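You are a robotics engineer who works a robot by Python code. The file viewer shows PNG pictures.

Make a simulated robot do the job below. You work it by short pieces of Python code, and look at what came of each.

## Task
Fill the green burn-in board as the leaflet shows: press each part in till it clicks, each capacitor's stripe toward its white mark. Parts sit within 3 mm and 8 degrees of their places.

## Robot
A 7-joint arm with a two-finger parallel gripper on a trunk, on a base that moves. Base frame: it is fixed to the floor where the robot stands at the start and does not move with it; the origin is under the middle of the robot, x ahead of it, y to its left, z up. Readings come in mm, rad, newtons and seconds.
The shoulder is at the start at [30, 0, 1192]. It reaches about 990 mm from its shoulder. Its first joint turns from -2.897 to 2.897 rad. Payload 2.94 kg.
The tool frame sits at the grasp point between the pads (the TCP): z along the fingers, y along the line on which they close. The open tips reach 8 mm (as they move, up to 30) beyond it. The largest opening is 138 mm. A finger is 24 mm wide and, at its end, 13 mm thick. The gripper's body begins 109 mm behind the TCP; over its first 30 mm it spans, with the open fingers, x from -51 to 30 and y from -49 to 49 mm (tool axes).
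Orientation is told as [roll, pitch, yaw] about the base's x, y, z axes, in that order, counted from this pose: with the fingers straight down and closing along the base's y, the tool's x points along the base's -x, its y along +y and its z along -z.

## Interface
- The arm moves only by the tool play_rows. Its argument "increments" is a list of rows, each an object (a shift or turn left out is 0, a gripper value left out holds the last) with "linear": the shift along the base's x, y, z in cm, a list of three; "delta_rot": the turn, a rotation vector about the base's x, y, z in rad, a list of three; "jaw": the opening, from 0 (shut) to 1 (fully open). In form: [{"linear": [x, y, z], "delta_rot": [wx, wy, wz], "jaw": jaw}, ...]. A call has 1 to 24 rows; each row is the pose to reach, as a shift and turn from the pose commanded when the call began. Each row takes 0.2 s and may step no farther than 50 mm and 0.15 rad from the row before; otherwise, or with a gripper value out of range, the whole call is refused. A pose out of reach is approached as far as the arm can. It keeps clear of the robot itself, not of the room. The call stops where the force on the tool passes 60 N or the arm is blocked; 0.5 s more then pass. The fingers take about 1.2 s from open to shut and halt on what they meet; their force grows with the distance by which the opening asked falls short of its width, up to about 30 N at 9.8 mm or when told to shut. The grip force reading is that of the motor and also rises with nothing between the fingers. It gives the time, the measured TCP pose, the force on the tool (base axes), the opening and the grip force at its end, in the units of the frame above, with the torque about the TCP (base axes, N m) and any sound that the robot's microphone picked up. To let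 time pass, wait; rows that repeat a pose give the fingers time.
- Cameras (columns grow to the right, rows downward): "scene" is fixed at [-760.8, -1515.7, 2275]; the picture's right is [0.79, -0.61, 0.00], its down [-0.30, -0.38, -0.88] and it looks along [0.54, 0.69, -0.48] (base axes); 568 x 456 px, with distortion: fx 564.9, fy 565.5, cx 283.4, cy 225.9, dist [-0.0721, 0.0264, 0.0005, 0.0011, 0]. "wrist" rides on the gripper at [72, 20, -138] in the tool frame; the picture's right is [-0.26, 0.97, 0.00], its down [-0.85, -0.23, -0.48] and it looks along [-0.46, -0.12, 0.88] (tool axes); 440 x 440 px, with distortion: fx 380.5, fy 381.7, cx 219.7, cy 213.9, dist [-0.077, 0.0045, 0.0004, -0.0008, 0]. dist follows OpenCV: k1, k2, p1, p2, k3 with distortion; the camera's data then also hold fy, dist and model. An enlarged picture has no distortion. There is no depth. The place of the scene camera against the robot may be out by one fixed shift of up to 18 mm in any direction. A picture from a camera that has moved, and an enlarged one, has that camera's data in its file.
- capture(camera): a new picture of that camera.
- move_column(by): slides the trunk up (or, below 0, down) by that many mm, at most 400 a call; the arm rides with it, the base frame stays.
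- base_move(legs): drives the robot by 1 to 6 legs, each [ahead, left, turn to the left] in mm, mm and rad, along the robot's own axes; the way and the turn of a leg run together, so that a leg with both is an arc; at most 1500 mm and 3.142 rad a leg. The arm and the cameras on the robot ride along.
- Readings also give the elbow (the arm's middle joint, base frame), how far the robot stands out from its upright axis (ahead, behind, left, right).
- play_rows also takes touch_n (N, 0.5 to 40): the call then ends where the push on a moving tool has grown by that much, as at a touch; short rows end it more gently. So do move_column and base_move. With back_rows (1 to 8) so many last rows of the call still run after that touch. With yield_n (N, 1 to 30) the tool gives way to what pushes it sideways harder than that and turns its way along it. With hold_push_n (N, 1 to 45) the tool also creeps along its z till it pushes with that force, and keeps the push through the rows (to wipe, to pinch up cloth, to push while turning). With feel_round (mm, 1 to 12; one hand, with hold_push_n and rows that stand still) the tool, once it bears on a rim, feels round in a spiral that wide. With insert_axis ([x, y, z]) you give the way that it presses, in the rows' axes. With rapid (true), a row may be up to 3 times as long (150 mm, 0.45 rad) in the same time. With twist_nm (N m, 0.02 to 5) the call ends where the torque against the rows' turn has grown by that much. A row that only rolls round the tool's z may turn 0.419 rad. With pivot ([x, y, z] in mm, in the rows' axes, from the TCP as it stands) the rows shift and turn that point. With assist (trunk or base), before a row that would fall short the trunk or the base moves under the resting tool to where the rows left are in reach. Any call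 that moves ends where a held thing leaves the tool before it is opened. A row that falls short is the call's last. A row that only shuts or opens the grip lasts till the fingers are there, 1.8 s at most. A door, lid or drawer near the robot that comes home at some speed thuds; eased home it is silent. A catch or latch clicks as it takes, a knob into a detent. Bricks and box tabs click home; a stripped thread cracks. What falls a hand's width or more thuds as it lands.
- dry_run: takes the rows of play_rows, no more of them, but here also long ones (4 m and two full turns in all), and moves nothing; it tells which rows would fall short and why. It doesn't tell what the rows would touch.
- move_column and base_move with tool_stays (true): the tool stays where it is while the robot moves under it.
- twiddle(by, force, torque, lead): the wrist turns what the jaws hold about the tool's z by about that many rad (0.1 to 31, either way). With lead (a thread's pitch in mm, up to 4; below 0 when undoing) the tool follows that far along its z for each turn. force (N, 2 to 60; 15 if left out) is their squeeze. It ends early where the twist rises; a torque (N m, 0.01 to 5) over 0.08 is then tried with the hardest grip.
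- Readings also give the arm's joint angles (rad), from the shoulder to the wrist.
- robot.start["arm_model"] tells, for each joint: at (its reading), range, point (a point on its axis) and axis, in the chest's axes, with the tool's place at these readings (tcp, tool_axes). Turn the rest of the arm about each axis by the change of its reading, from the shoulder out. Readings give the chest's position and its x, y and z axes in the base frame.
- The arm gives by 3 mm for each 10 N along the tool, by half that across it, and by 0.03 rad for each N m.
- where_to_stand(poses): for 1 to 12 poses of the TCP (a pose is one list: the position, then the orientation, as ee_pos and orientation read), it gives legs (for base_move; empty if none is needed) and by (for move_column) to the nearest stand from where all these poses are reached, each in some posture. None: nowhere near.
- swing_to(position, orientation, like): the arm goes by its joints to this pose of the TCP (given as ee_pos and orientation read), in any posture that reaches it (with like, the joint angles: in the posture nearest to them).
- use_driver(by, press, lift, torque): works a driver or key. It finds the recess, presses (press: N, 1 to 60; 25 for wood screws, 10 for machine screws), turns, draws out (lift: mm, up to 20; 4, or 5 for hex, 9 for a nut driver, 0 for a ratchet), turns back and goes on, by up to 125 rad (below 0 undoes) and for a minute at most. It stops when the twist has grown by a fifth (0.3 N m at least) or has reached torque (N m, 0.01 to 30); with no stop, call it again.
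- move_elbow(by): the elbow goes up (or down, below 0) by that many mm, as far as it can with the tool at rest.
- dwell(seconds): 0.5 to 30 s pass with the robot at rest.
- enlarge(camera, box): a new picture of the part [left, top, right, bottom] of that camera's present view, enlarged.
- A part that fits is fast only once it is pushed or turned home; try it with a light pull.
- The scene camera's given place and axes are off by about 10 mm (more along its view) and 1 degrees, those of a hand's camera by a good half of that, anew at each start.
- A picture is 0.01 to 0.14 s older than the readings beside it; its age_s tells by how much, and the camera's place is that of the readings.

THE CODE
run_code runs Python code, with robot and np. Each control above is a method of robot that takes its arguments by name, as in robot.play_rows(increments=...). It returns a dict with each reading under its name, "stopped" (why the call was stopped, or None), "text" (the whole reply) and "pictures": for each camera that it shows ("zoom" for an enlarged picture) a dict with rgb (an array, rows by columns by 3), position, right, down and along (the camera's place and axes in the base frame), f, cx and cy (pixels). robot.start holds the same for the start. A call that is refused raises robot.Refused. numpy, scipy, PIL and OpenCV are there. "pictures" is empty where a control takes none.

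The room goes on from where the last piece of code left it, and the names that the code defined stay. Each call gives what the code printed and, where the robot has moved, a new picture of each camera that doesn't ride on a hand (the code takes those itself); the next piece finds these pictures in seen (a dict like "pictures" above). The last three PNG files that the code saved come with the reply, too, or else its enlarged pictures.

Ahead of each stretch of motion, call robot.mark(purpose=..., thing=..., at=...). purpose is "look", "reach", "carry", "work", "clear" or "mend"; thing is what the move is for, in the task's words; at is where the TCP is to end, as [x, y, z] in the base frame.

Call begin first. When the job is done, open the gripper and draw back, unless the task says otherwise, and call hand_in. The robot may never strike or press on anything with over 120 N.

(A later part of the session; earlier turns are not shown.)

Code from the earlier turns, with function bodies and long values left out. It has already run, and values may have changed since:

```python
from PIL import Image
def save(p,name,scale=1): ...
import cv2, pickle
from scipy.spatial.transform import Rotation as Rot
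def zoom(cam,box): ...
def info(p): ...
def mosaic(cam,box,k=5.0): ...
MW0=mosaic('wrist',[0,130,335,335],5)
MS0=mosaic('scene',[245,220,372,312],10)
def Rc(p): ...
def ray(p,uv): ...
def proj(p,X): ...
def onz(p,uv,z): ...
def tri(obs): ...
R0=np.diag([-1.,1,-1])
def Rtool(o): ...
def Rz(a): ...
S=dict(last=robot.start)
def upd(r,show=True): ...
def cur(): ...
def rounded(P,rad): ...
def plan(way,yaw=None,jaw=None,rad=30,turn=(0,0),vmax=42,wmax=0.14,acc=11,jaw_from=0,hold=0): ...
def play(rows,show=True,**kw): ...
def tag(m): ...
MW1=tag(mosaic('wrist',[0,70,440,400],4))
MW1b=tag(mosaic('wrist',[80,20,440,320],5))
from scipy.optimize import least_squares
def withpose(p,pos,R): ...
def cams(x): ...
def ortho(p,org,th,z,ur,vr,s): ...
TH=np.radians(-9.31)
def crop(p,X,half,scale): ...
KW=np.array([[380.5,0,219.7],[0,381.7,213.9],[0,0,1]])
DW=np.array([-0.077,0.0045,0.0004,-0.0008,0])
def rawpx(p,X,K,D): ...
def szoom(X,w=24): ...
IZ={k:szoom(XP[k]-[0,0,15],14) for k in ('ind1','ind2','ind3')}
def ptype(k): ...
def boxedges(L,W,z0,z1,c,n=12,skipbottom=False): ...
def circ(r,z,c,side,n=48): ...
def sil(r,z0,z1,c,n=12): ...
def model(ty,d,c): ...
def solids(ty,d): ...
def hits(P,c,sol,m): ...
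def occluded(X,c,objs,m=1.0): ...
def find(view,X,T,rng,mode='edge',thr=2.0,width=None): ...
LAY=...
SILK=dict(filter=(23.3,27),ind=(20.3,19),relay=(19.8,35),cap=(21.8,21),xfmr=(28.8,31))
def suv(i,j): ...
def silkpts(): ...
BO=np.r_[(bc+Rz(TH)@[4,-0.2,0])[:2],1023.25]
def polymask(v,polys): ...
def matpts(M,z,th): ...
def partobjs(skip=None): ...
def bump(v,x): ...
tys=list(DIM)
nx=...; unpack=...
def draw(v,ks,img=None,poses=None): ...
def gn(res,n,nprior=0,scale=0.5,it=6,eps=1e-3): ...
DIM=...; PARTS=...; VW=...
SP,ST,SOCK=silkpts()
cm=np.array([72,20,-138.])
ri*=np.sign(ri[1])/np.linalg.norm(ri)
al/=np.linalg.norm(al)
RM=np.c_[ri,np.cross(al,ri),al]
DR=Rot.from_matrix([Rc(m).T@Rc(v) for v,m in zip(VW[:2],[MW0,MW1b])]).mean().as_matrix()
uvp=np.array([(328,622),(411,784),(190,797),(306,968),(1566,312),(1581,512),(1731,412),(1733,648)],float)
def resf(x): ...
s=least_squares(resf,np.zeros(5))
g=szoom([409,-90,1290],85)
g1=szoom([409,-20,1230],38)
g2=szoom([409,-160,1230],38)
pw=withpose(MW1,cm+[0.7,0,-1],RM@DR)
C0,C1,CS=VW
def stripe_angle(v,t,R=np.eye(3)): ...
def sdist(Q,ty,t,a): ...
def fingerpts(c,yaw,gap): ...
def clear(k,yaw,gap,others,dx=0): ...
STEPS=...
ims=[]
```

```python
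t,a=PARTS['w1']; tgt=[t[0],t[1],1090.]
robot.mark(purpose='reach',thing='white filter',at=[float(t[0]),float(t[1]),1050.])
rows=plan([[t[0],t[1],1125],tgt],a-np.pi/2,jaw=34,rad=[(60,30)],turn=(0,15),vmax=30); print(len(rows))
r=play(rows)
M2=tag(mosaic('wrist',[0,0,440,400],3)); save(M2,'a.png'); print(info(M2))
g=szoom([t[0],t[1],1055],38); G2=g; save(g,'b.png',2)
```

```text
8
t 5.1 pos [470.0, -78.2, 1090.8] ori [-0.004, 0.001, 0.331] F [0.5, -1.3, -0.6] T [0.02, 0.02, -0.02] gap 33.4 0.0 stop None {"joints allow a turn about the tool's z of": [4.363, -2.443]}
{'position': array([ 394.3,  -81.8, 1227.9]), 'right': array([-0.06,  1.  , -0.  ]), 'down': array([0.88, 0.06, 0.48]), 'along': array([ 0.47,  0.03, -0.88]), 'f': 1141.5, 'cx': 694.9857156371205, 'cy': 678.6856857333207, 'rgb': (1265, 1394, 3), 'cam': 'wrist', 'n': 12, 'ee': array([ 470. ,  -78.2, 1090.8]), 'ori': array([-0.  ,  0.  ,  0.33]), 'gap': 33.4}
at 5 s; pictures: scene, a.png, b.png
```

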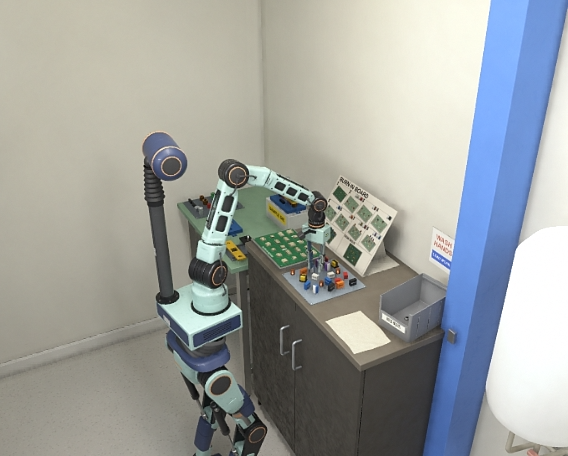

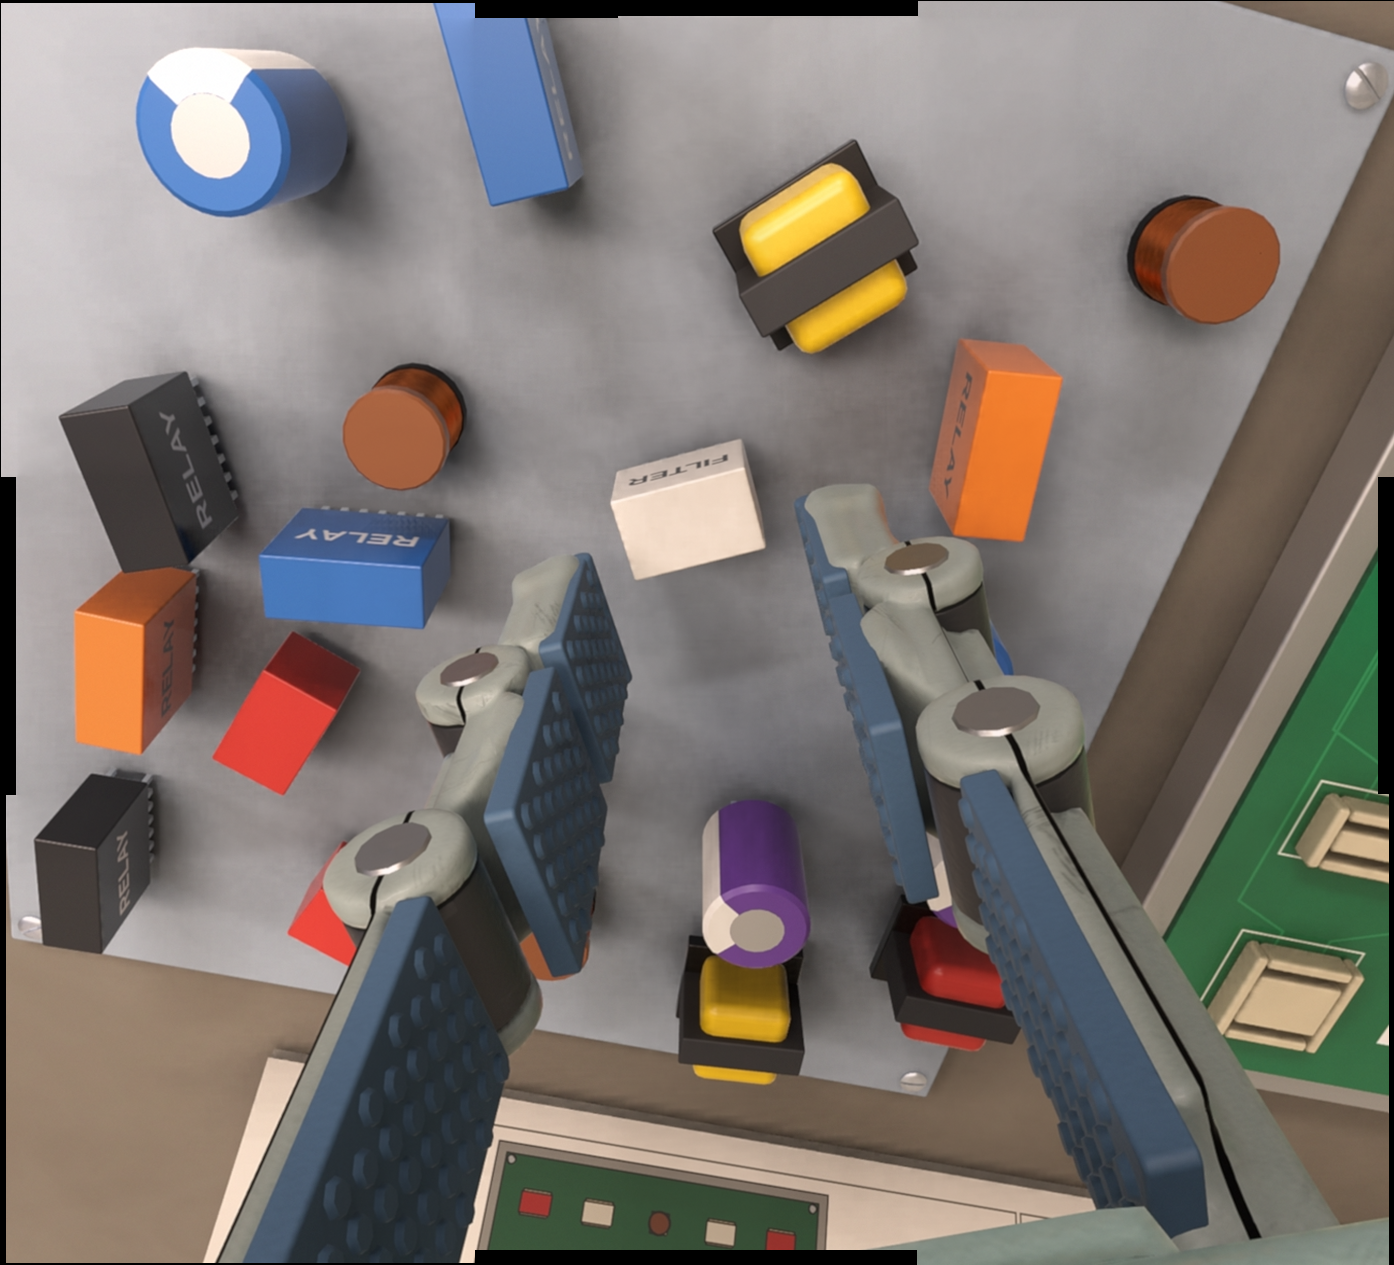

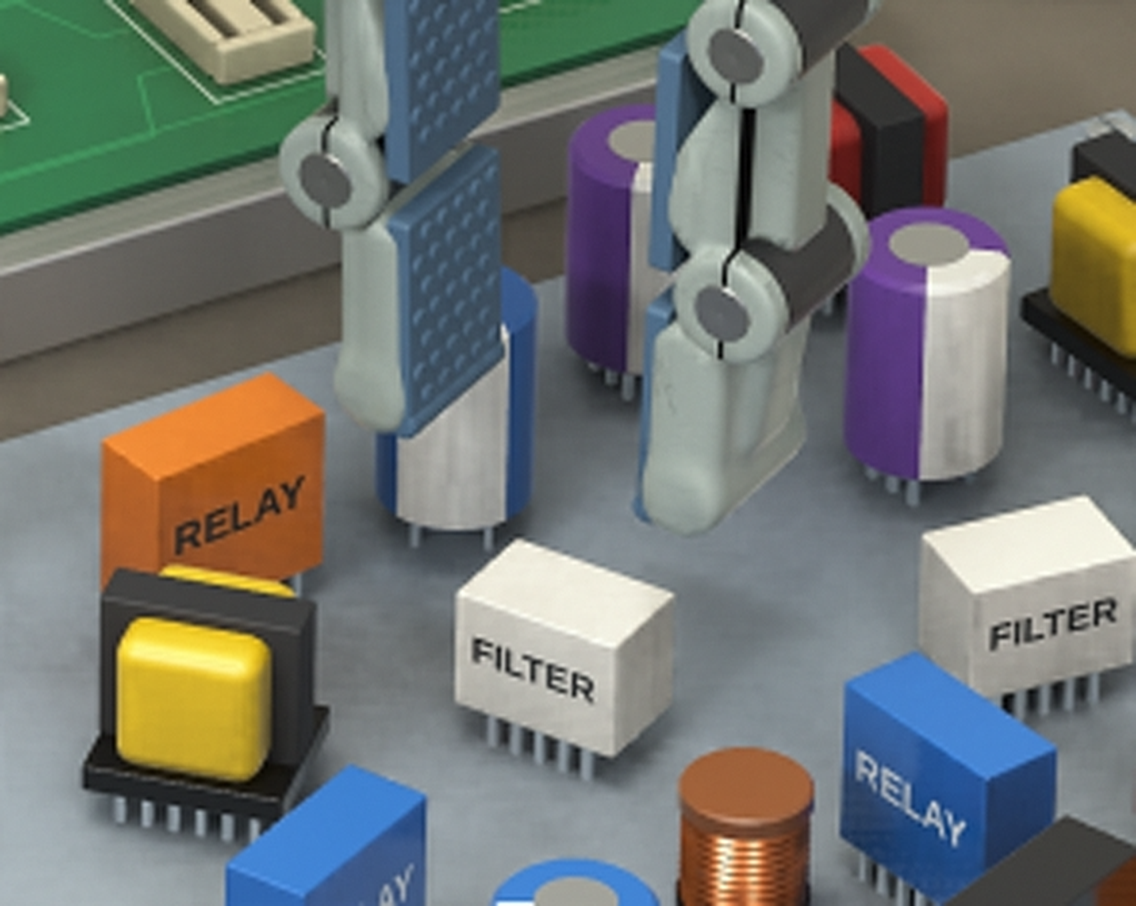

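```python
HE=dict(t=np.array([72.7,19.5,-138.]),R=RM@DR)   # camera in the tool frame
def toolread(m):
    """tool pose by the readings (mean of the TCP reading and the camera's given place)"""
    Ra=Rc(m)@RM.T; Rb=Rtool(m['ori']); R=Rot.from_matrix([Ra,Rb]).mean().as_matrix()
    return (m['ee']+m['position']-R@np.array([72.2,19.5,-138.]))/2,R
def fingersolids(gap):
    S_=[]
    for s in(-1,1):
        for (x,y0,y1,z0,z1) in[(13,gap/2-0.5,gap/2+14,-12,33),(16,gap/2-0.5,gap/2+23,-62,-2),(16,min(gap/2,12),42,-112,-60)]:
            S_.append(('b',[-x,min(s*y0,s*y1),z0],[x,max(s*y0,s*y1),z1]))
    S_.append(('b',[-52,-50,-137],[32,50,-106])); return S_
def toolof(v):
    R=Rc(v)@HE['R'].T; return v['position']-R@HE['t'],R
def locate(m,skip=None,held=None,rngs=(16,8,4,2.5),verbose=True):
    p,R=toolread(m); v=withpose(m,p+R@HE['t']+HE.get('off',0),R@HE['R']); v0=v
    for rng in rngs:
        p,R=toolof(v); fo=[(p,R,fingersolids(m['gap']))]
        if held: fo.append((p,R,[('b',[-18,-16,0],[18,16,50])]))
        XX=[];MM=[];NN=[]; c=v['position']
        X=SP@Rz(TH).T+BO; m_,n,ok=find(v,X,ST@Rz(TH).T,rng,'ridge',8,width=0.6*v['f']/((c[2]-BO[2])*1.1))
        ok&=~occluded(X,c,[(BO,Rz(TH),SOCK)]+partobjs(skip)+fo,0.8); XX.append(X[ok]);MM.append(m_[ok]);NN.append(n[ok]); nb=ok.sum()
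        for k,(t,a) in PARTS.items():
            if k==skip or (k in PLACED and nb>60): continue
            ty=ptype(k); P,T,vis=model(ty,DIM[ty],(c-t)@Rz(a)); X=P@Rz(a).T+t
            m_,n,ok=find(v,X,T@Rz(a).T,rng); ok&=vis
            if ok.sum()<5: continue
            ok&=~occluded(X,c,[(q[0],Rz(q[1]),solids(ptype(o),DIM[ptype(o)])) for o,q in PARTS.items() if o not in(k,skip)]+fo)&~occluded(X,c,[(t,Rz(a),solids(ty,DIM[ty]))],-0.2)
            XX.append(X[ok]);MM.append(m_[ok]);NN.append(n[ok])
        X,M_,N=map(np.vstack,(XX,MM,NN)); v_=v
        def res(x):
            b=bump(v_,x); return np.r_[((proj(b,X)-M_)*N).sum(1),(b['position']-v0['position'])*0.5,Rot.from_matrix(Rc(v0).T@Rc(b)).as_rotvec()*1000*0.3]
        x,r,H=gn(res,6,6,max(0.4,rng/8),it=3); v=bump(v,x)
    if verbose: print('located: n',len(X),'board',nb,'med %.2f'%np.median(np.abs(r[:-6])) if len(X) else '','shift',v['position']-v0['position'],'rot',np.degrees(Rot.from_matrix(Rc(v)@Rc(v0).T).as_rotvec()))
    v['nfit']=len(X); return v
PLACED={}
V2=locate(M2)
p,R=toolof(V2); print(p)
for a_,b_ in [((469,669),(724,314)),((916,558),(325,182)),((392,849),(744,55)),((797,503),(413,434))]:
    X,e=tri([(V2,a_),(G2,(np.array(b_)+0.5)/2-0.5)]); print(X,np.round(e,2),'tool',(X-p)@R)
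print('w1 in tool',(PARTS['w1'][0]-p)@R)
def zw(v,X,k=6):
    """wrist enlargement about a world point, with the located pose"""
    u,w=rawpx(v,X,KW,DW)[0]; h=220/k; u=np.clip(u,h,440-h); w=np.clip(w,h,440-h)
    return withpose(zoom('wrist',[u-h,w-h,u+h,w+h]),v['position'],Rc(v))
fa=zw(V2,p+R@[4,-20,25]); fb=zw(V2,p+R@[8,20,25])
Image.fromarray(np.hstack([fa['rgb'],fb['rgb']])).resize((1760,880),Image.LANCZOS).save('a.png')
```

```text
located: n 1246 board 15 med 0.31 shift [1.91 0.01 0.31] rot [ 0.07 -0.06 -0.02]
[ 471.55  -77.65 1090.75]
[ 470.45 -108.88 1091.43] [0.17 0.17] tool [ 11.12 -29.2   -0.61]
[ 450.16  -50.8  1091.12] [0.06 0.06] tool [11.59 32.31 -0.45]
[ 471.44 -109.94 1131.29] [0.49 0.49] tool [ 10.49 -30.63 -40.47]
[ 456.26  -62.85 1054.9 ] [0.01 0.01] tool [ 9.73 19.03 35.8 ]
w1 in tool [ 2.81 -0.96 81.75]
at 5 s; pictures: a.png
```

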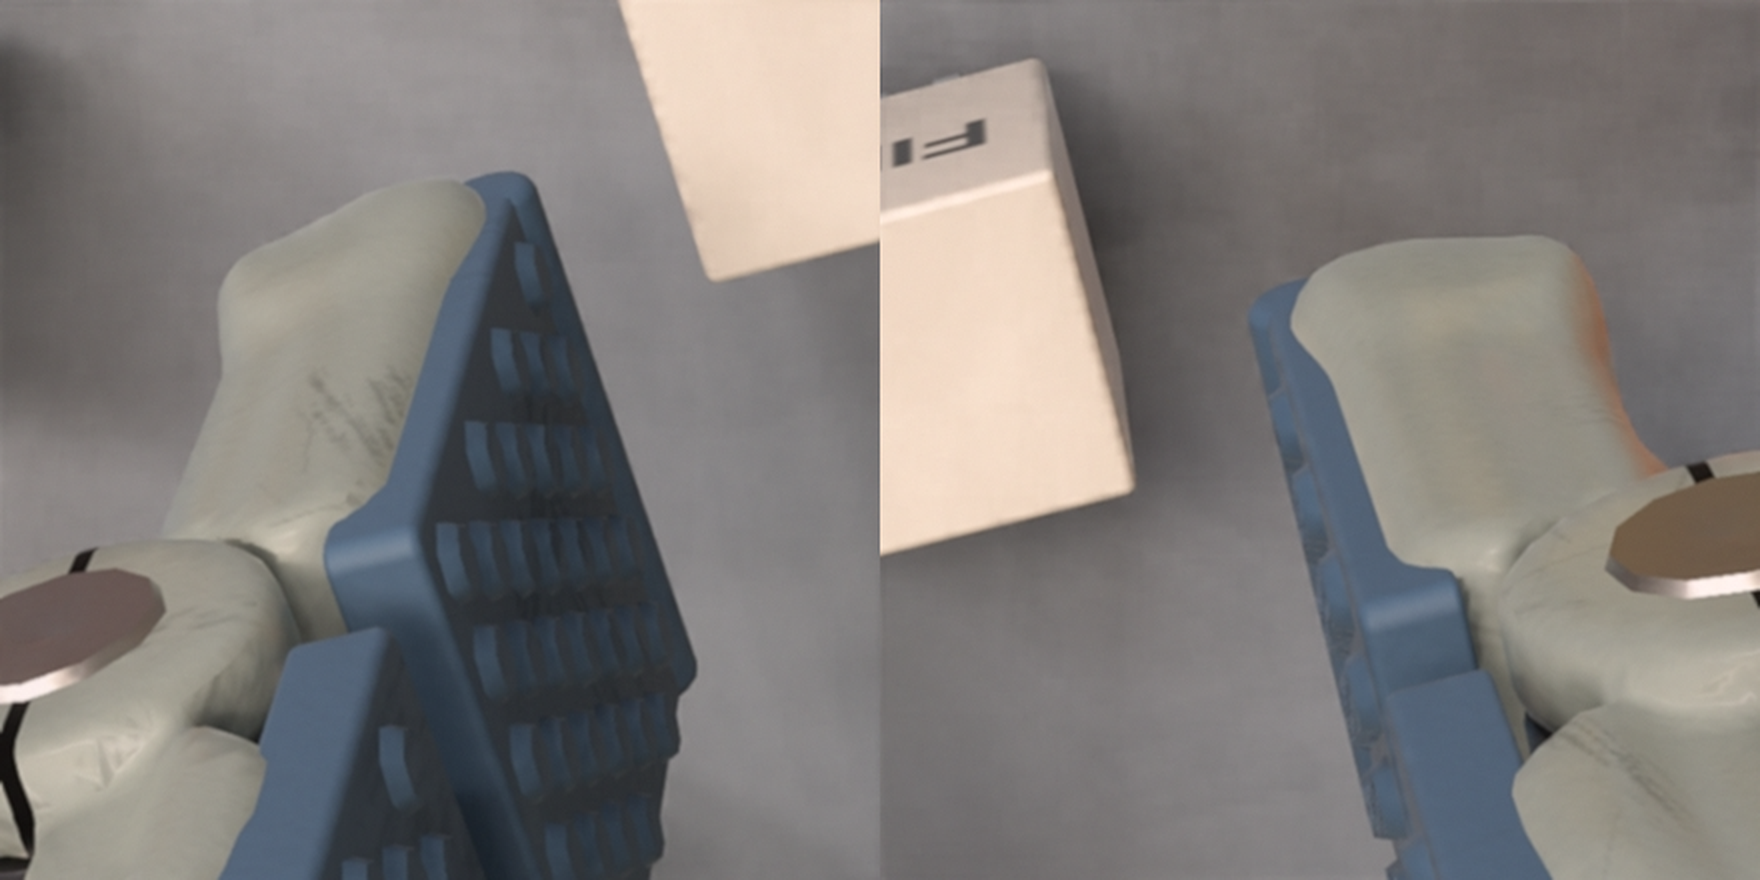

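```python
for b_ in [(503,357),(413,434),(404,226),(497,151)]:
    d=ray(G2,(np.array(b_)+0.5)/2-0.5)[0]@R; o=(G2['position']-p)@R; print(o+d*(19.0-o[1])/d[1])
HE['t']=np.array([74.8,17.95,-143.8]); HE['off']=np.array([2.8,1.6,-5.8])
CAL=[]
def addcal(m,v): CAL.append((toolread(m),v['position'].copy(),Rc(v)))
addcal(MW0,C0); addcal(MW1b,C1); addcal(M2,V2)
def setest(v):
    p,R=toolof(v); S['est']=(p,Rot.from_matrix(R@R0.T).as_euler('xyz')); 
    y=S['est'][1][2]; S['est'][1][2]=y+2*np.pi*np.round((S.get('yaw',y)-y)/2/np.pi); S['yaw']=S['est'][1][2]
def cur(): return S['est'][0].copy(),S['est'][1].copy()
def advance(row):
    p,o=cur(); e=(Rot.from_rotvec(row.get('delta_rot',[0,0,0]))*Rot.from_euler('xyz',o)).as_euler('xyz')
    want=o[2]+row.get('delta_rot',[0,0,0])[2]; e[2]+=2*np.pi*np.round((want-e[2])/2/np.pi)
    S['est']=(p+np.array(row.get('linear',[0,0,0]))*10,e); S['yaw']=e[2]
def go(rows,**kw):
    e0=np.array(S['last']['ee_pos']); r=play(rows,**kw)
    if r['stopped'] or any(k in kw for k in('hold_push_n','yield_n')): advance(dict(linear=(np.array(r['ee_pos'])-e0)/10,delta_rot=rows[-1].get('delta_rot',[0,0,0])))
    else: advance(rows[-1])
    return r
def mark(purpose,thing,at): robot.mark(purpose=purpose,thing=thing,at=[round(float(x),1) for x in np.array(at)-HE['off']])
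TIP=dict(filter=10.5,relay=14,xfmr=15,cap=19,ind=10.5)
setest(V2); print(cur())
t,a=PARTS['w1']; G=t+[0,0,TIP['filter']+30]
rows=plan([G+[0,0,22],G],a-np.pi/2,rad=8,turn=(0,20),vmax=18,acc=7)
rows.append(dict(rows[-1],jaw=0.0)); print([np.round(r['linear'],2) for r in rows])
mark('reach','white filter',G)
r=go(rows)
M3=tag(mosaic('wrist',[0,0,440,400],3)); V3=locate(M3,skip='w1',held=True); addcal(M3,V3); print(cur()); setest(V3); print(cur())
p,R=toolof(V3); Z3=zw(V3,t+[0,0,17],4); save(Z3,'a.png',2); G3=szoom(t+[0,0,20],38); save(G3,'b.png',2)
```

```text
[-13.42  19.    35.92]
[ 9.79 19.   35.75]
[12.93 19.    1.19]
[-10.86  19.     1.82]
(array([ 473.05,  -75.52, 1084.95]), array([-0.  , -0.  ,  0.33]))
[array([-0.1 , -0.11, -0.37]), array([-0.32, -0.35, -1.33]), array([-0.37, -0.41, -2.5 ]), array([-0.37, -0.41, -3.24]), array([-0.37, -0.41, -3.55]), array([-0.37, -0.41, -3.55])]
t 7.1 pos [466.1, -83.0, 1056.4] ori [-0.003, 0.0, 0.34] F [0.0, 0.5, 0.2] T [-0.01, 0.02, 0.01] gap 25.2 29.5 stop None {"joints allow a turn about the tool's z of": [4.363, -2.443]}
located: n 891 board 0 med 0.37 shift [ 0.48  0.45 -0.47] rot [ 0.09  0.04 -0.03]
(array([ 469.32,  -79.63, 1049.5 ]), array([0.  , 0.  , 0.33]))
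(array([ 469.06,  -79.88, 1049.1 ]), array([-0.  ,  0.  ,  0.34]))
at 7 s; pictures: scene, a.png, b.png
```

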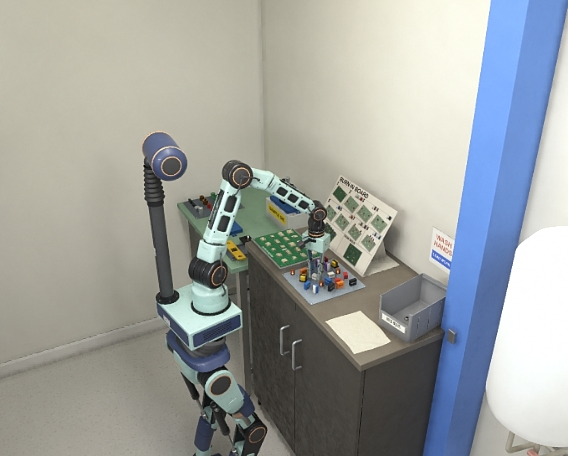

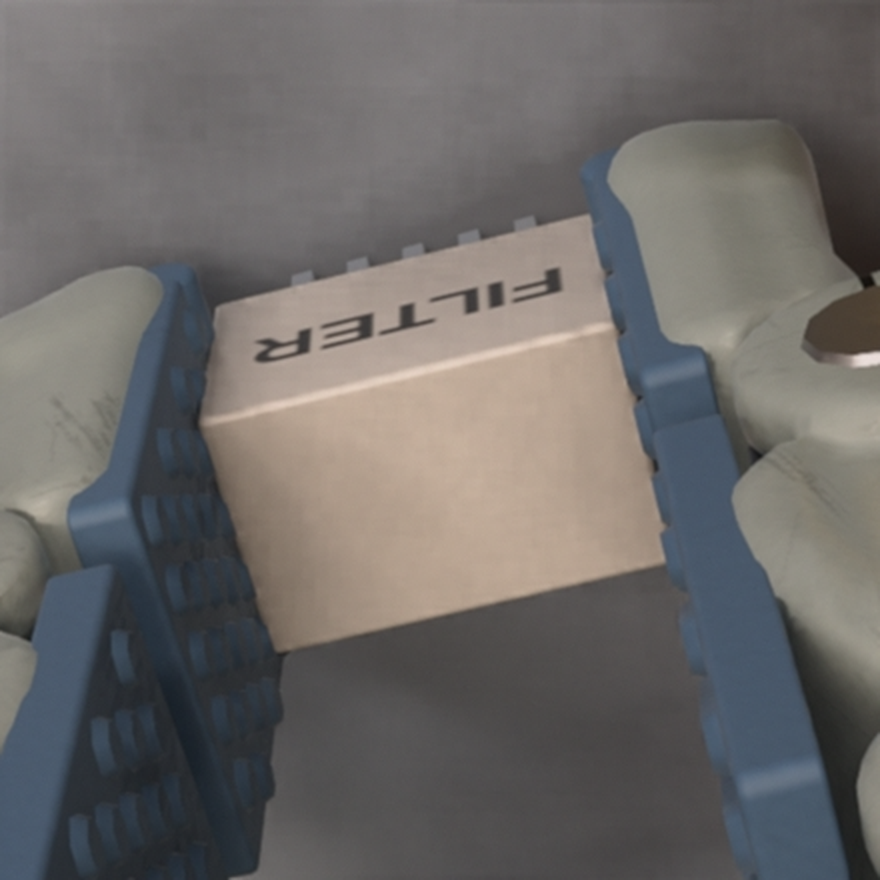

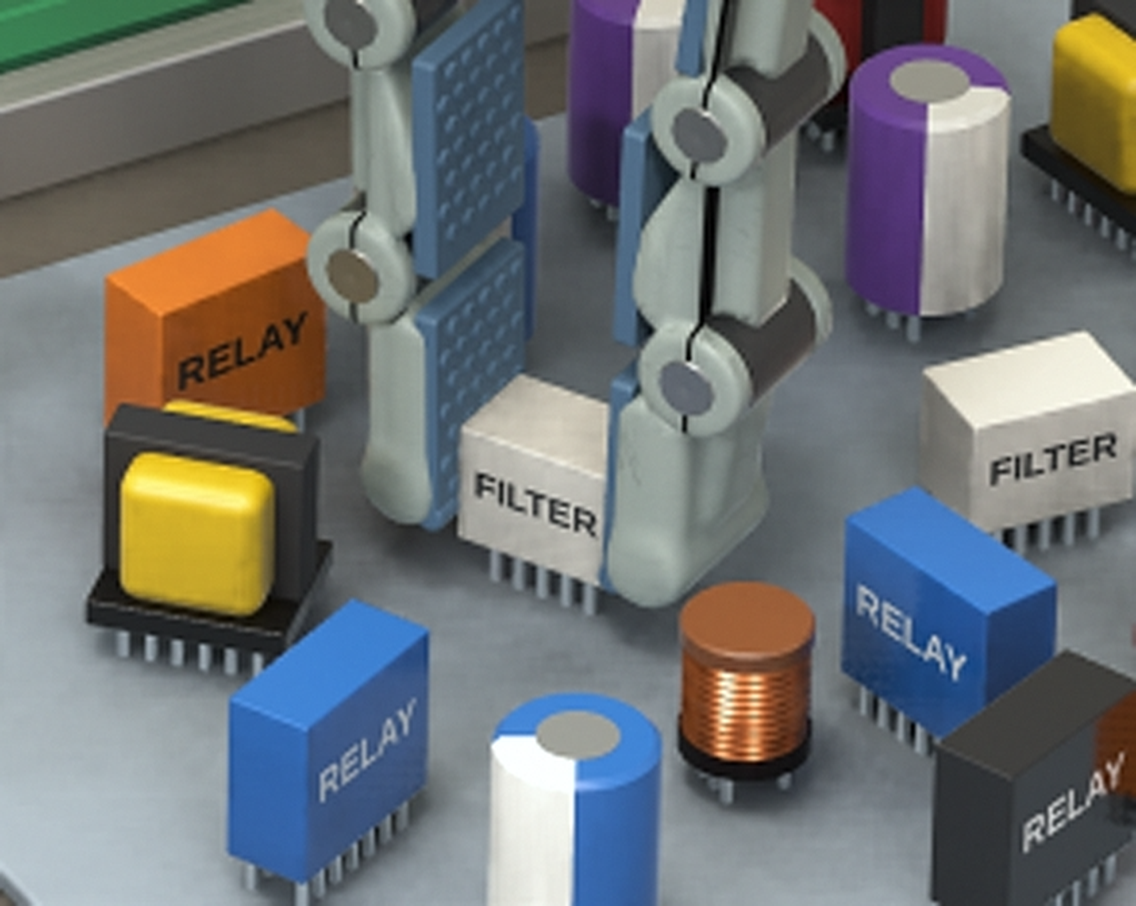

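```python
def tightfingers(gap):
    S_=[]
    for s in(-1,1):
        for (x,y0,y1,z0,z1) in[(12.5,gap/2-0.1,gap/2+14,-6,31),(15,gap/2-0.3,gap/2+23,-62,2),(16,min(gap/2,12),42,-112,-60)]:
            S_.append(('b',[-x,min(s*y0,s*y1),z0],[x,max(s*y0,s*y1),z1]))
    S_.append(('b',[-52,-50,-137],[32,50,-106])); return S_
def fitpart(k,views,t,R,tool=None,gap=None,rngs=(1.6,0.9,0.5,0.35),sz=0.5,stilt=1.0,verbose=True):
    ty=ptype(k); d=DIM[ty]; t0,R0_=t.copy(),R.copy(); rnd=ty in('cap','ind')
    objs=partobjs(k)+[(BO,Rz(TH),SOCK)]+([(tool[0],tool[1],tightfingers(gap))] if tool is not None else [])
    for rg in rngs:
        ob=[]
        for v in views:
            c=v['position']; pm=v['f']/np.linalg.norm(c-t); P,T,vis=model(ty,d,(c-t)@R); X=P@R.T+t
            m,n,ok=find(v,X,T@R.T,max(2,rg*pm),thr=1.5); ok&=vis&~occluded(X,c,objs,0.35)&~occluded(X,c,[(t,R,solids(ty,d))],-0.2)
            ob.append((v,P[ok],m[ok],n[ok],1.0 if pm<6 else 5/pm))
        def pose(x): return t+x[:3],Rot.from_rotvec(np.radians(x[3:])).as_matrix()@R
        def res(x):
            tt,RR=pose(x); e=np.degrees(Rot.from_matrix(RR@R0_.T).as_rotvec())
            return np.concatenate([((proj(v,P@RR.T+tt)-m)*n).sum(1)*w for v,P,m,n,w in ob if len(P)]+[(tt-t0)*[0.3,0.3,1/sz],e*[1/stilt,1/stilt,30 if rnd else 0.3]])
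        x,r,H=gn(res,6,6,max(0.5,rg),it=3); t,R=pose(x)
    if verbose: print(k,'fit n',[len(o[1]) for o in ob],'med %.2f'%np.median(np.abs(r[:-6])),'t',t,'rpy',Rot.from_matrix(R).as_euler('xyz',degrees=True))
    return t,R
def show(k,views,t,R,name='a.png',extra=None):
    ims=[]
    for v in views:
        pm=v['f']/np.linalg.norm(v['position']-t); c=crop(v,t+R@[0,0,14],30*pm,350/(30*pm)); im=draw(c,[k],poses={k:(t,R)})
        if extra is not None:
            for u in proj(c,extra): cv2.circle(im,(int(u[0]*16),int(u[1]*16)),28,(255,0,255),-1,cv2.LINE_AA,4)
        ims.append(cv2.resize(im,(700,700)))
    Image.fromarray(np.hstack(ims)).save(name)
tt,RR=fitpart('w1',[Z3,G3],t,Rz(a),(p,R),25.2)
fitpart('w1',[Z3],t,Rz(a),(p,R),25.2); fitpart('w1',[G3],t,Rz(a),(p,R),25.2,sz=0.05)
print((tt-p)@R)
pins=np.array([[x,y,0] for x in np.linspace(-7.2,7.2,5) for y in(-5.75,5.75)])
show('w1',[Z3,G3],tt,RR,extra=pins@RR.T+tt)
```

```text
w1 fit n [35, 27] med 0.14 t [ 469.31  -79.65 1009.13] rpy [ -0.25  -0.11 109.26]
w1 fit n [36] med 0.05 t [ 469.31  -79.68 1009.05] rpy [ -0.09   0.02 109.22]
w1 fit n [28] med 0.11 t [ 469.73  -79.54 1009.  ] rpy [ -0.99   0.01 109.16]
[-0.34  0.18 39.97]
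at 7 s; pictures: a.png
```

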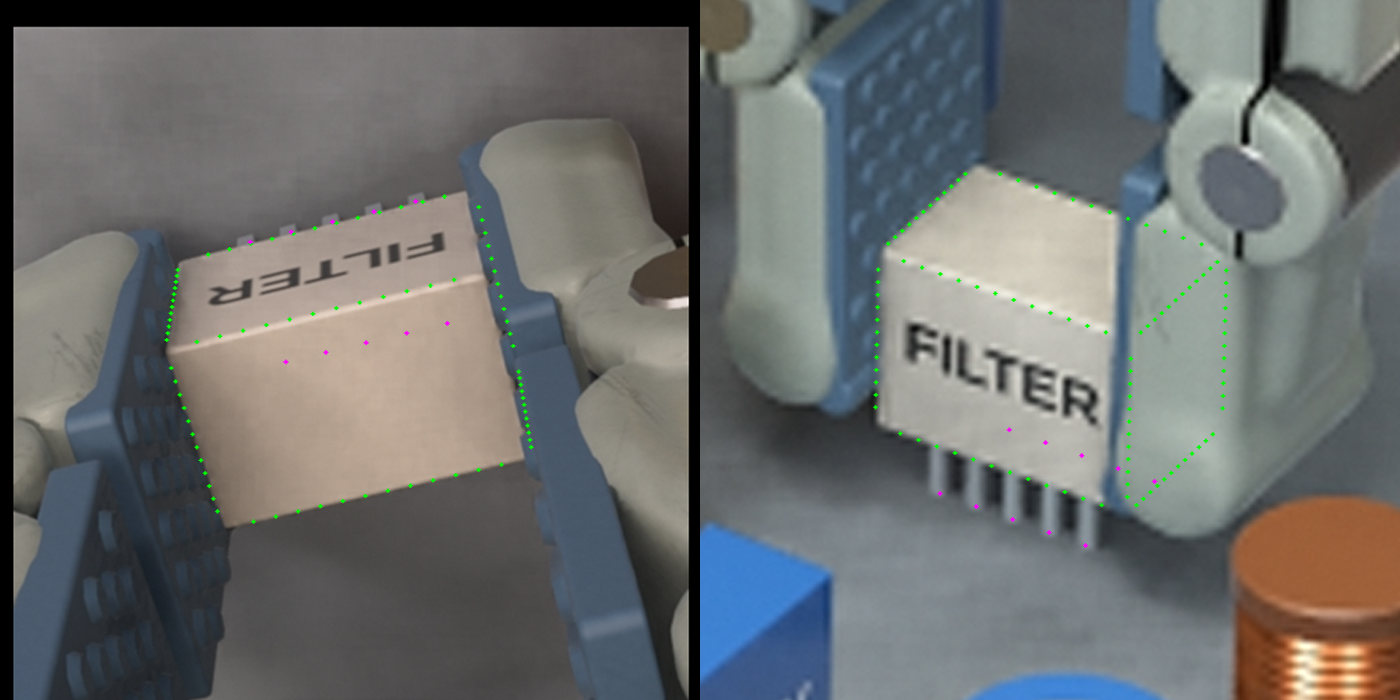

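```python
NAME=dict(w1='white filter',w2='white filter',r1='red filter',r2='red filter',ind1='coil',ind2='coil',ind3='coil',k1='black relay',k2='black relay',b1='blue relay',b2='blue relay',or1='orange relay',or2='orange relay',yx1='yellow transformer',yx2='yellow transformer',rx='red transformer',pc1='purple capacitor',pc2='purple capacitor',bc1='blue capacitor',bc2='blue capacitor')
ZS=BO[2]+6.5
def sock(ij): return BO+Rz(TH)@suv(*ij)
def yawof(R): return np.arctan2(R[1,0],R[0,0])
def wrap(a,per=2*np.pi): return (a+per/2)%per-per/2
H_=dict(k='w1',t=(tt-p)@R,R=R.T@RR)
def partnow():
    p,o=cur(); R=Rtool(o); return p+R@H_['t'],R@H_['R']
def goal(ij,ztip,near):
    """tool pose that puts the held part's pin tips over the socket"""
    ty=ptype(H_['k']); rel=yawof(R0@H_['R'])
    want=TH+np.pi/2 if ty!='cap' or ij in((3,1),(3,2)) else TH-np.pi/2
    yaw=near+wrap(want-rel-near,2*np.pi if ty=='cap' else np.pi)
    s=sock(ij); s[2]=ztip
    return s-Rz(yaw)@R0@H_['t'],yaw
def topalong(a,b,skip,rad=48):
    z=ZS
    for k,(t,_) in PARTS.items():
        if k==skip: continue
        d=b[:2]-a[:2]; u=np.clip((t[:2]-a[:2])@d/(d@d),0,1)
        if np.linalg.norm(a[:2]+u*d-t[:2])<rad: z=max(z,t[2]+DIM[ptype(k)][-1])
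    return z
def pathclear(rows,gap,held=None,skip=None):
    """least distance of the fingertips (and held part) from other parts along the rows"""
    p0,o0=cur(); L=np.array([[0,0,0,0]]+[list(np.array(r['linear'])*10)+[r['delta_rot'][2]] for r in rows]); best=(99,'')
    for u in np.linspace(0,len(L)-1,6*len(L)):
        q=np.array([np.interp(u,np.arange(len(L)),L[:,i]) for i in range(4)]); p=p0+q[:3]; yw=o0[2]+q[3]
        sets=[(fingerpts(p,yw,gap),p[2]-30)]
        if held:
            ty=ptype(held); d=DIM[ty]; R=Rz(yw)@R0; t=p+R@H_['t']; a=np.linspace(0,6.28,24)
            loc=np.c_[np.cos(a),np.sin(a)]*d[0] if ty in('cap','ind') else np.array([[x*d[0]/2,y*d[1]/2] for x in np.linspace(-1,1,6) for y in np.linspace(-1,1,5)])
            sets.append((loc@Rz(yawof(R@H_['R']))[:2,:2].T+t[:2],t[2]))
        for k,(t,a) in PARTS.items():
            if k in(held,skip) or (isinstance(skip,tuple) and k in skip) or np.linalg.norm(t[:2]-p[:2])>80: continue
            for Q,z in sets:
                h=sdist(Q,ptype(k),t,a).min(); dz=z-(t[2]+DIM[ptype(k)][-1]); dd=np.hypot(max(h,0),dz) if dz>0 else h
                best=min(best,(round(float(dd),1),k))
    return best
def carry(ij,near,hover=4.0,run=True):
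    k=H_['k']; H_['ij']=ij; p0,o0=cur(); g,yaw=goal(ij,ZS+hover,near)
    z=topalong(p0,g,k)+H_['t'][2]+22
    rows=plan([[p0[0],p0[1],z],[g[0],g[1],z],g],yaw,rad=[(20,35),(35,20)],turn=(z-p0[2]-18,z-g[2]-16),acc=10)
    c=pathclear(rows,S['last']['finger_gap'],k); print('carry rows',len(rows),'turn %.0f'%np.degrees(yaw-o0[2]),'clear',c)
    assert c[0]>1.0
    if run: mark('carry',NAME[k],g); return go(rows)
def lookheld(name='a.png',scene=True):
    k=H_['k']; m=tag(mosaic('wrist',[0,0,440,400],3)); v=locate(m,skip=k,held=True); pe=cur()[0]
    if v['nfit']>80: addcal(m,v)
    setest(v); p,R=toolof(v); print('tool off the plan by',p-pe)
    t,Rp=partnow(); vs=[zw(v,t+[0,0,15],3.5)]+([szoom(t+[0,0,12],38)] if scene else [])
    t2,R2=fitpart(k,vs,t,Rp,(p,R),m['gap']); print('in hand',(t2-p)@R,'change',(t2-p)@R-H_['t'])
    H_.update(t=(t2-p)@R,R=R.T@R2,views=vs,v=v)
    ex=None
    if 'ij' in H_:
        s=sock(H_['ij']); print('to socket (u,v,above)',(t2-s)@Rz(TH)-[0,0,6.5],'yaw err %.2f'%np.degrees(wrap(yawof(R2)-TH-np.pi/2,np.pi)))
        a,b=SILK[ptype(k)]; ex=np.array([[x*(a-11.6)/2,y*(b-9.7)/2,6.3] for x in(-1,1) for y in np.linspace(-1,1,7)])@Rz(TH).T+s
    show(k,vs,t2,R2,name,ex)
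carry((0,1),TH); lookheld()
save(H_['v'],'b.png',0.7)
```

```text
carry rows 15 turn -29 clear (10.4, 'yx2')
t 10.4 pos [465.7, 242.1, 1080.4] ori [0.005, 0.0, -0.16] F [-0.9, 0.5, -0.6] T [-0.01, 0.01, 0.02] gap 25.2 29.5 stop None {"joints allow a turn about the tool's z of": [3.142, -4.538]}
located: n 114 board 102 med 0.07 shift [-1.85 -0.07  0.38] rot [ 0.05 -0.07 -0.11]
tool off the plan by [-1.03  0.19  0.16]
w1 fit n [52, 15] med 0.17 t [ 467.33  244.1  1033.85] rpy [-0.29 -0.51 80.51]
in hand [-0.33  0.35 40.04] change [0.01 0.17 0.07]
to socket (u,v,above) [-1.01  0.42  4.1 ] yaw err -0.18
at 10 s; pictures: scene, a.png, b.png
```

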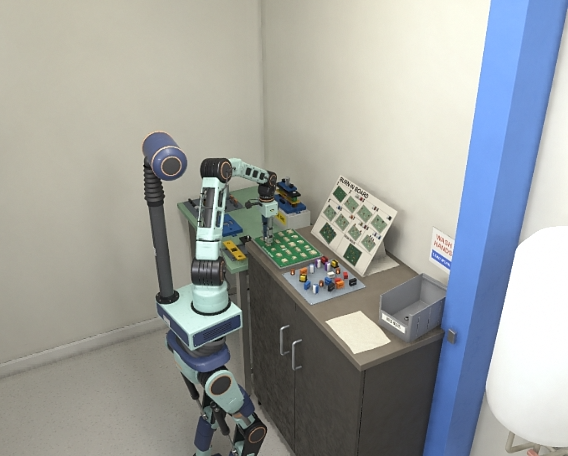

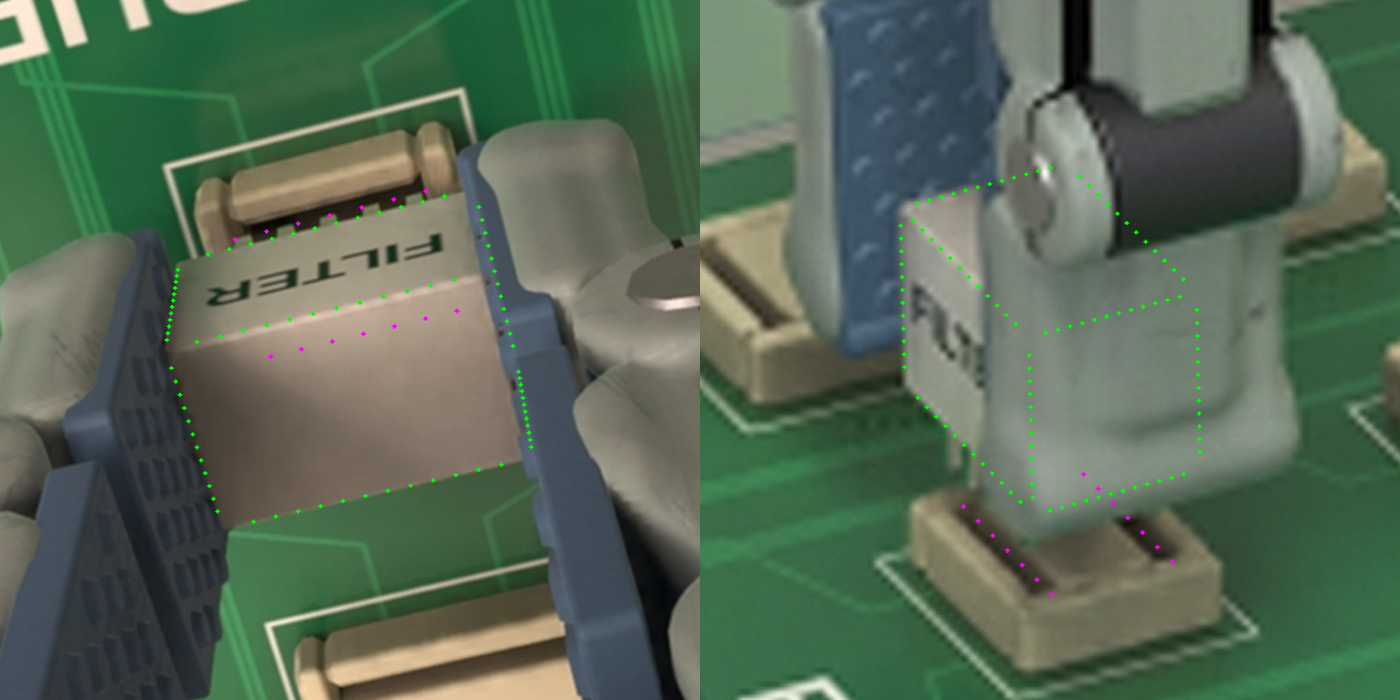

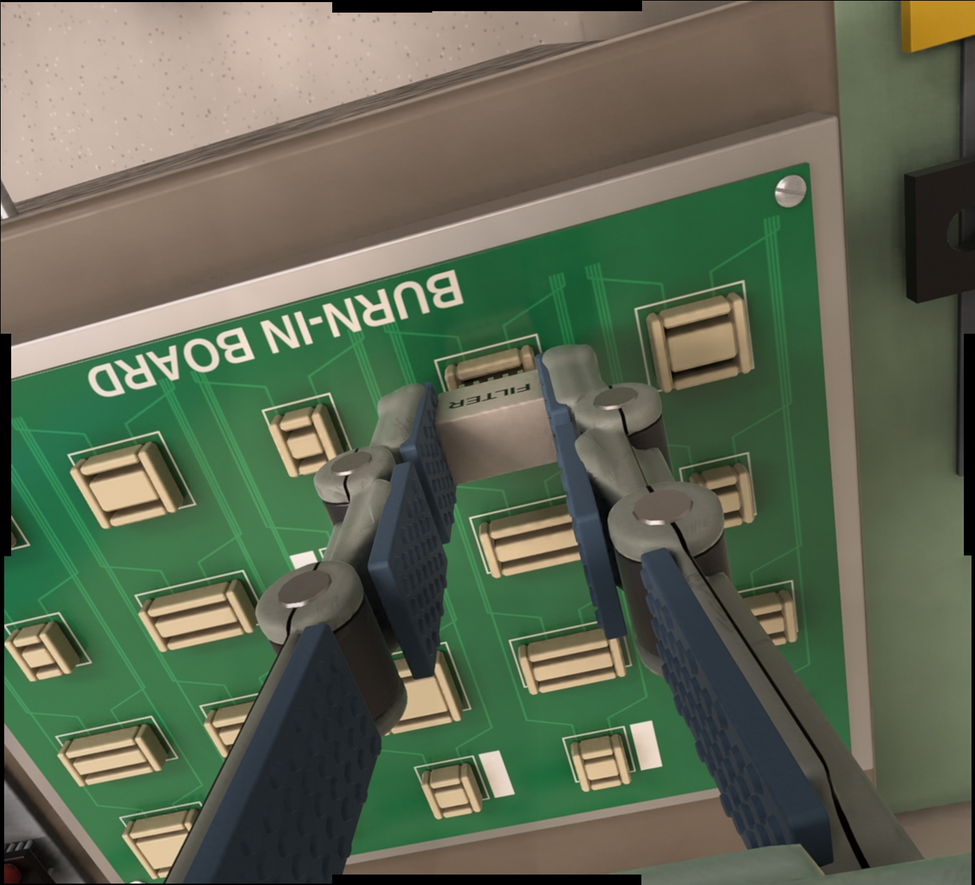

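```python
def insert_rows(depths):
    """rows that finish the sideways correction and take the pin tips to these depths under the socket's top"""
    p0,o0=cur(); rows=[]
    for d in depths:
        g,yaw=goal(H_['ij'],ZS-d,o0[2])
        rows.append(dict(linear=[float(x) for x in (g-p0)/10],delta_rot=[float(x) for x in (Rot.from_euler('z',yaw)*Rot.from_euler('xyz',o0).inv()).as_rotvec()]))
    return rows
mark('work','white filter',goal((0,1),ZS-6.3,TH)[0])
r=go(insert_rows([-2.2,-1,0,1.2,2.5,4,5.3,6.3]),touch_n=4)
print(r['text']); lookheld()
```

```text
t 12.5 pos [467.2, 240.9, 1070.3] ori [0.0, 0.004, -0.162] F [0.7, 2.7, 2.6] T [0.0, -0.01, -0.01] gap 25.2 30.1 stop None {"joints allow a turn about the tool's z of": [3.142, -4.538], 'heard': 'snap'}
t: 12.5
ee_pos: [467.2, 240.9, 1070.3]
orientation: [0.0, 0.004, -0.162]
ft_force: [0.7, 2.7, 2.6]
torque: [0.0, -0.01, -0.01]
finger_gap: 25.2
grasp_force: 30.1
joint angles: [-0.833, 0.478, -0.431, 1.696, 0.229, 1.019, 0.485]
elbow: [169.7, 132.4, 1496.3]
joints allow a turn about the tool's z of: [3.142, -4.538]
trunk travel left (down, up): [-412.0, 41.0]
robot x, y, heading: [0.2, 0.3, 0.003]
stands out: [520.0, 283.0, 293.0, 283.0]
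chest position: [1.0, 0.4, 1192.0]
chest axes: [[1.0, 0.0, 0.0001], [0.0, 1.0, -0.0001], [-0.0001, 0.0001, 1.0]]
heard: snap
located: n 88 board 88 med 0.04 shift [-1.25  0.55  0.26] rot [ 0.03 -0.08 -0.03]
tool off the plan by [0.22 0.28 0.62]
w1 fit n [36, 15] med 0.18 t [ 468.51  243.63 1023.98] rpy [-0.27 -0.04 80.64]
in hand [-0.42  0.19 40.14] change [-0.09 -0.16  0.1 ]
to socket (u,v,above) [ 0.22  0.15 -5.77] yaw err -0.05
at 13 s; pictures: scene, a.png
```

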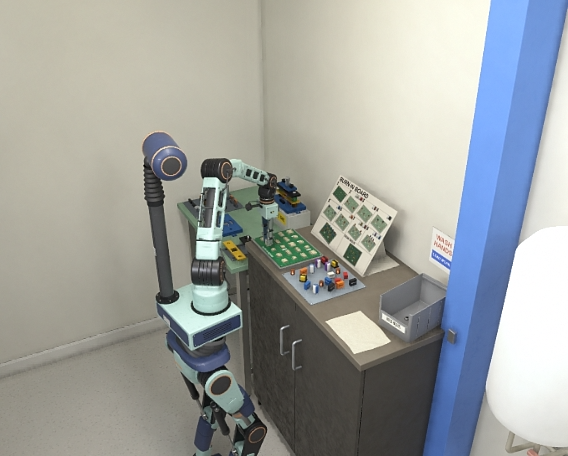

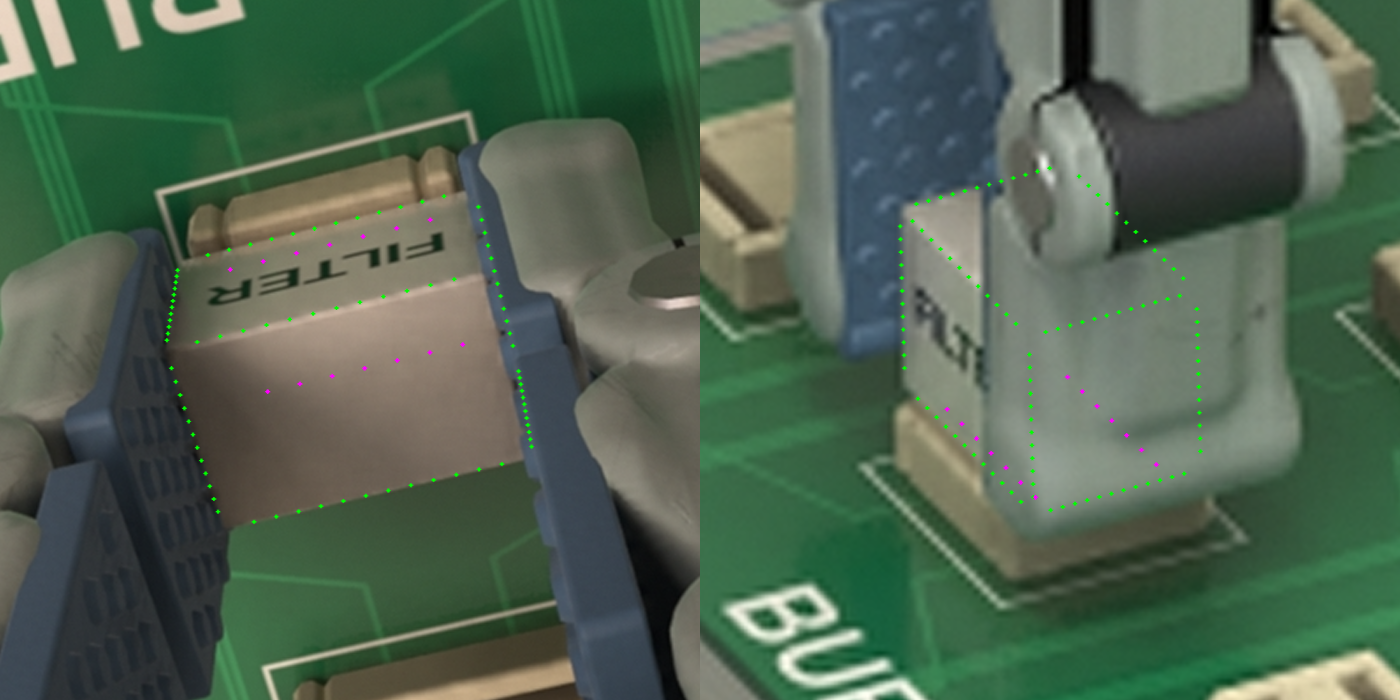

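```python
def zrows(zs): return [dict(linear=[0,0,z/10.],delta_rot=[0,0,0]) for z in zs]
mark('work','white filter',cur()[0])
r=go(zrows([-1.2,-2.4,-3.4]))
lookheld('a.png')
r=go(zrows([2.5,4.5,5.6]))
lookheld('b.png')
```

```text
t 13.2 pos [467.2, 240.9, 1070.3] ori [0.0, 0.004, -0.162] F [0.2, 2.4, 8.6] T [-0.02, -0.02, -0.04] gap 25.2 29.5 stop None {"joints allow a turn about the tool's z of": [3.142, -4.538]}
located: n 88 board 88 med 0.04 shift [-1.31  0.54  0.24] rot [ 0.05 -0.09 -0.03]
tool off the plan by [-0.01 -0.02  3.39]
w1 fit n [35, 8] med 0.18 t [ 469.13  244.21 1023.76] rpy [-1.17  0.01 80.7 ]
in hand [-0.93  0.86 40.35] change [-0.51  0.67  0.21]
to socket (u,v,above) [ 0.74  0.82 -5.99] yaw err 0.01
t 14.1 pos [467.2, 240.9, 1070.3] ori [0.001, 0.002, -0.162] F [1.5, 4.3, -4.5] T [0.02, -0.11, -0.04] gap 25.2 29.7 stop None {"joints allow a turn about the tool's z of": [3.142, -4.538]}
located: n 88 board 88 med 0.03 shift [-1.25  0.56  0.27] rot [ 0.03 -0.04 -0.04]
tool off the plan by [-0.   -0.01 -5.6 ]
w1 fit n [33, 8] med 0.12 t [ 469.49  244.69 1023.54] rpy [-1.53  0.5  80.43]
in hand [-1.2   1.4  40.58] change [-0.27  0.54  0.23]
to socket (u,v,above) [ 1.01  1.34 -6.21] yaw err -0.26
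at 14 s; pictures: scene, a.png, b.png
```

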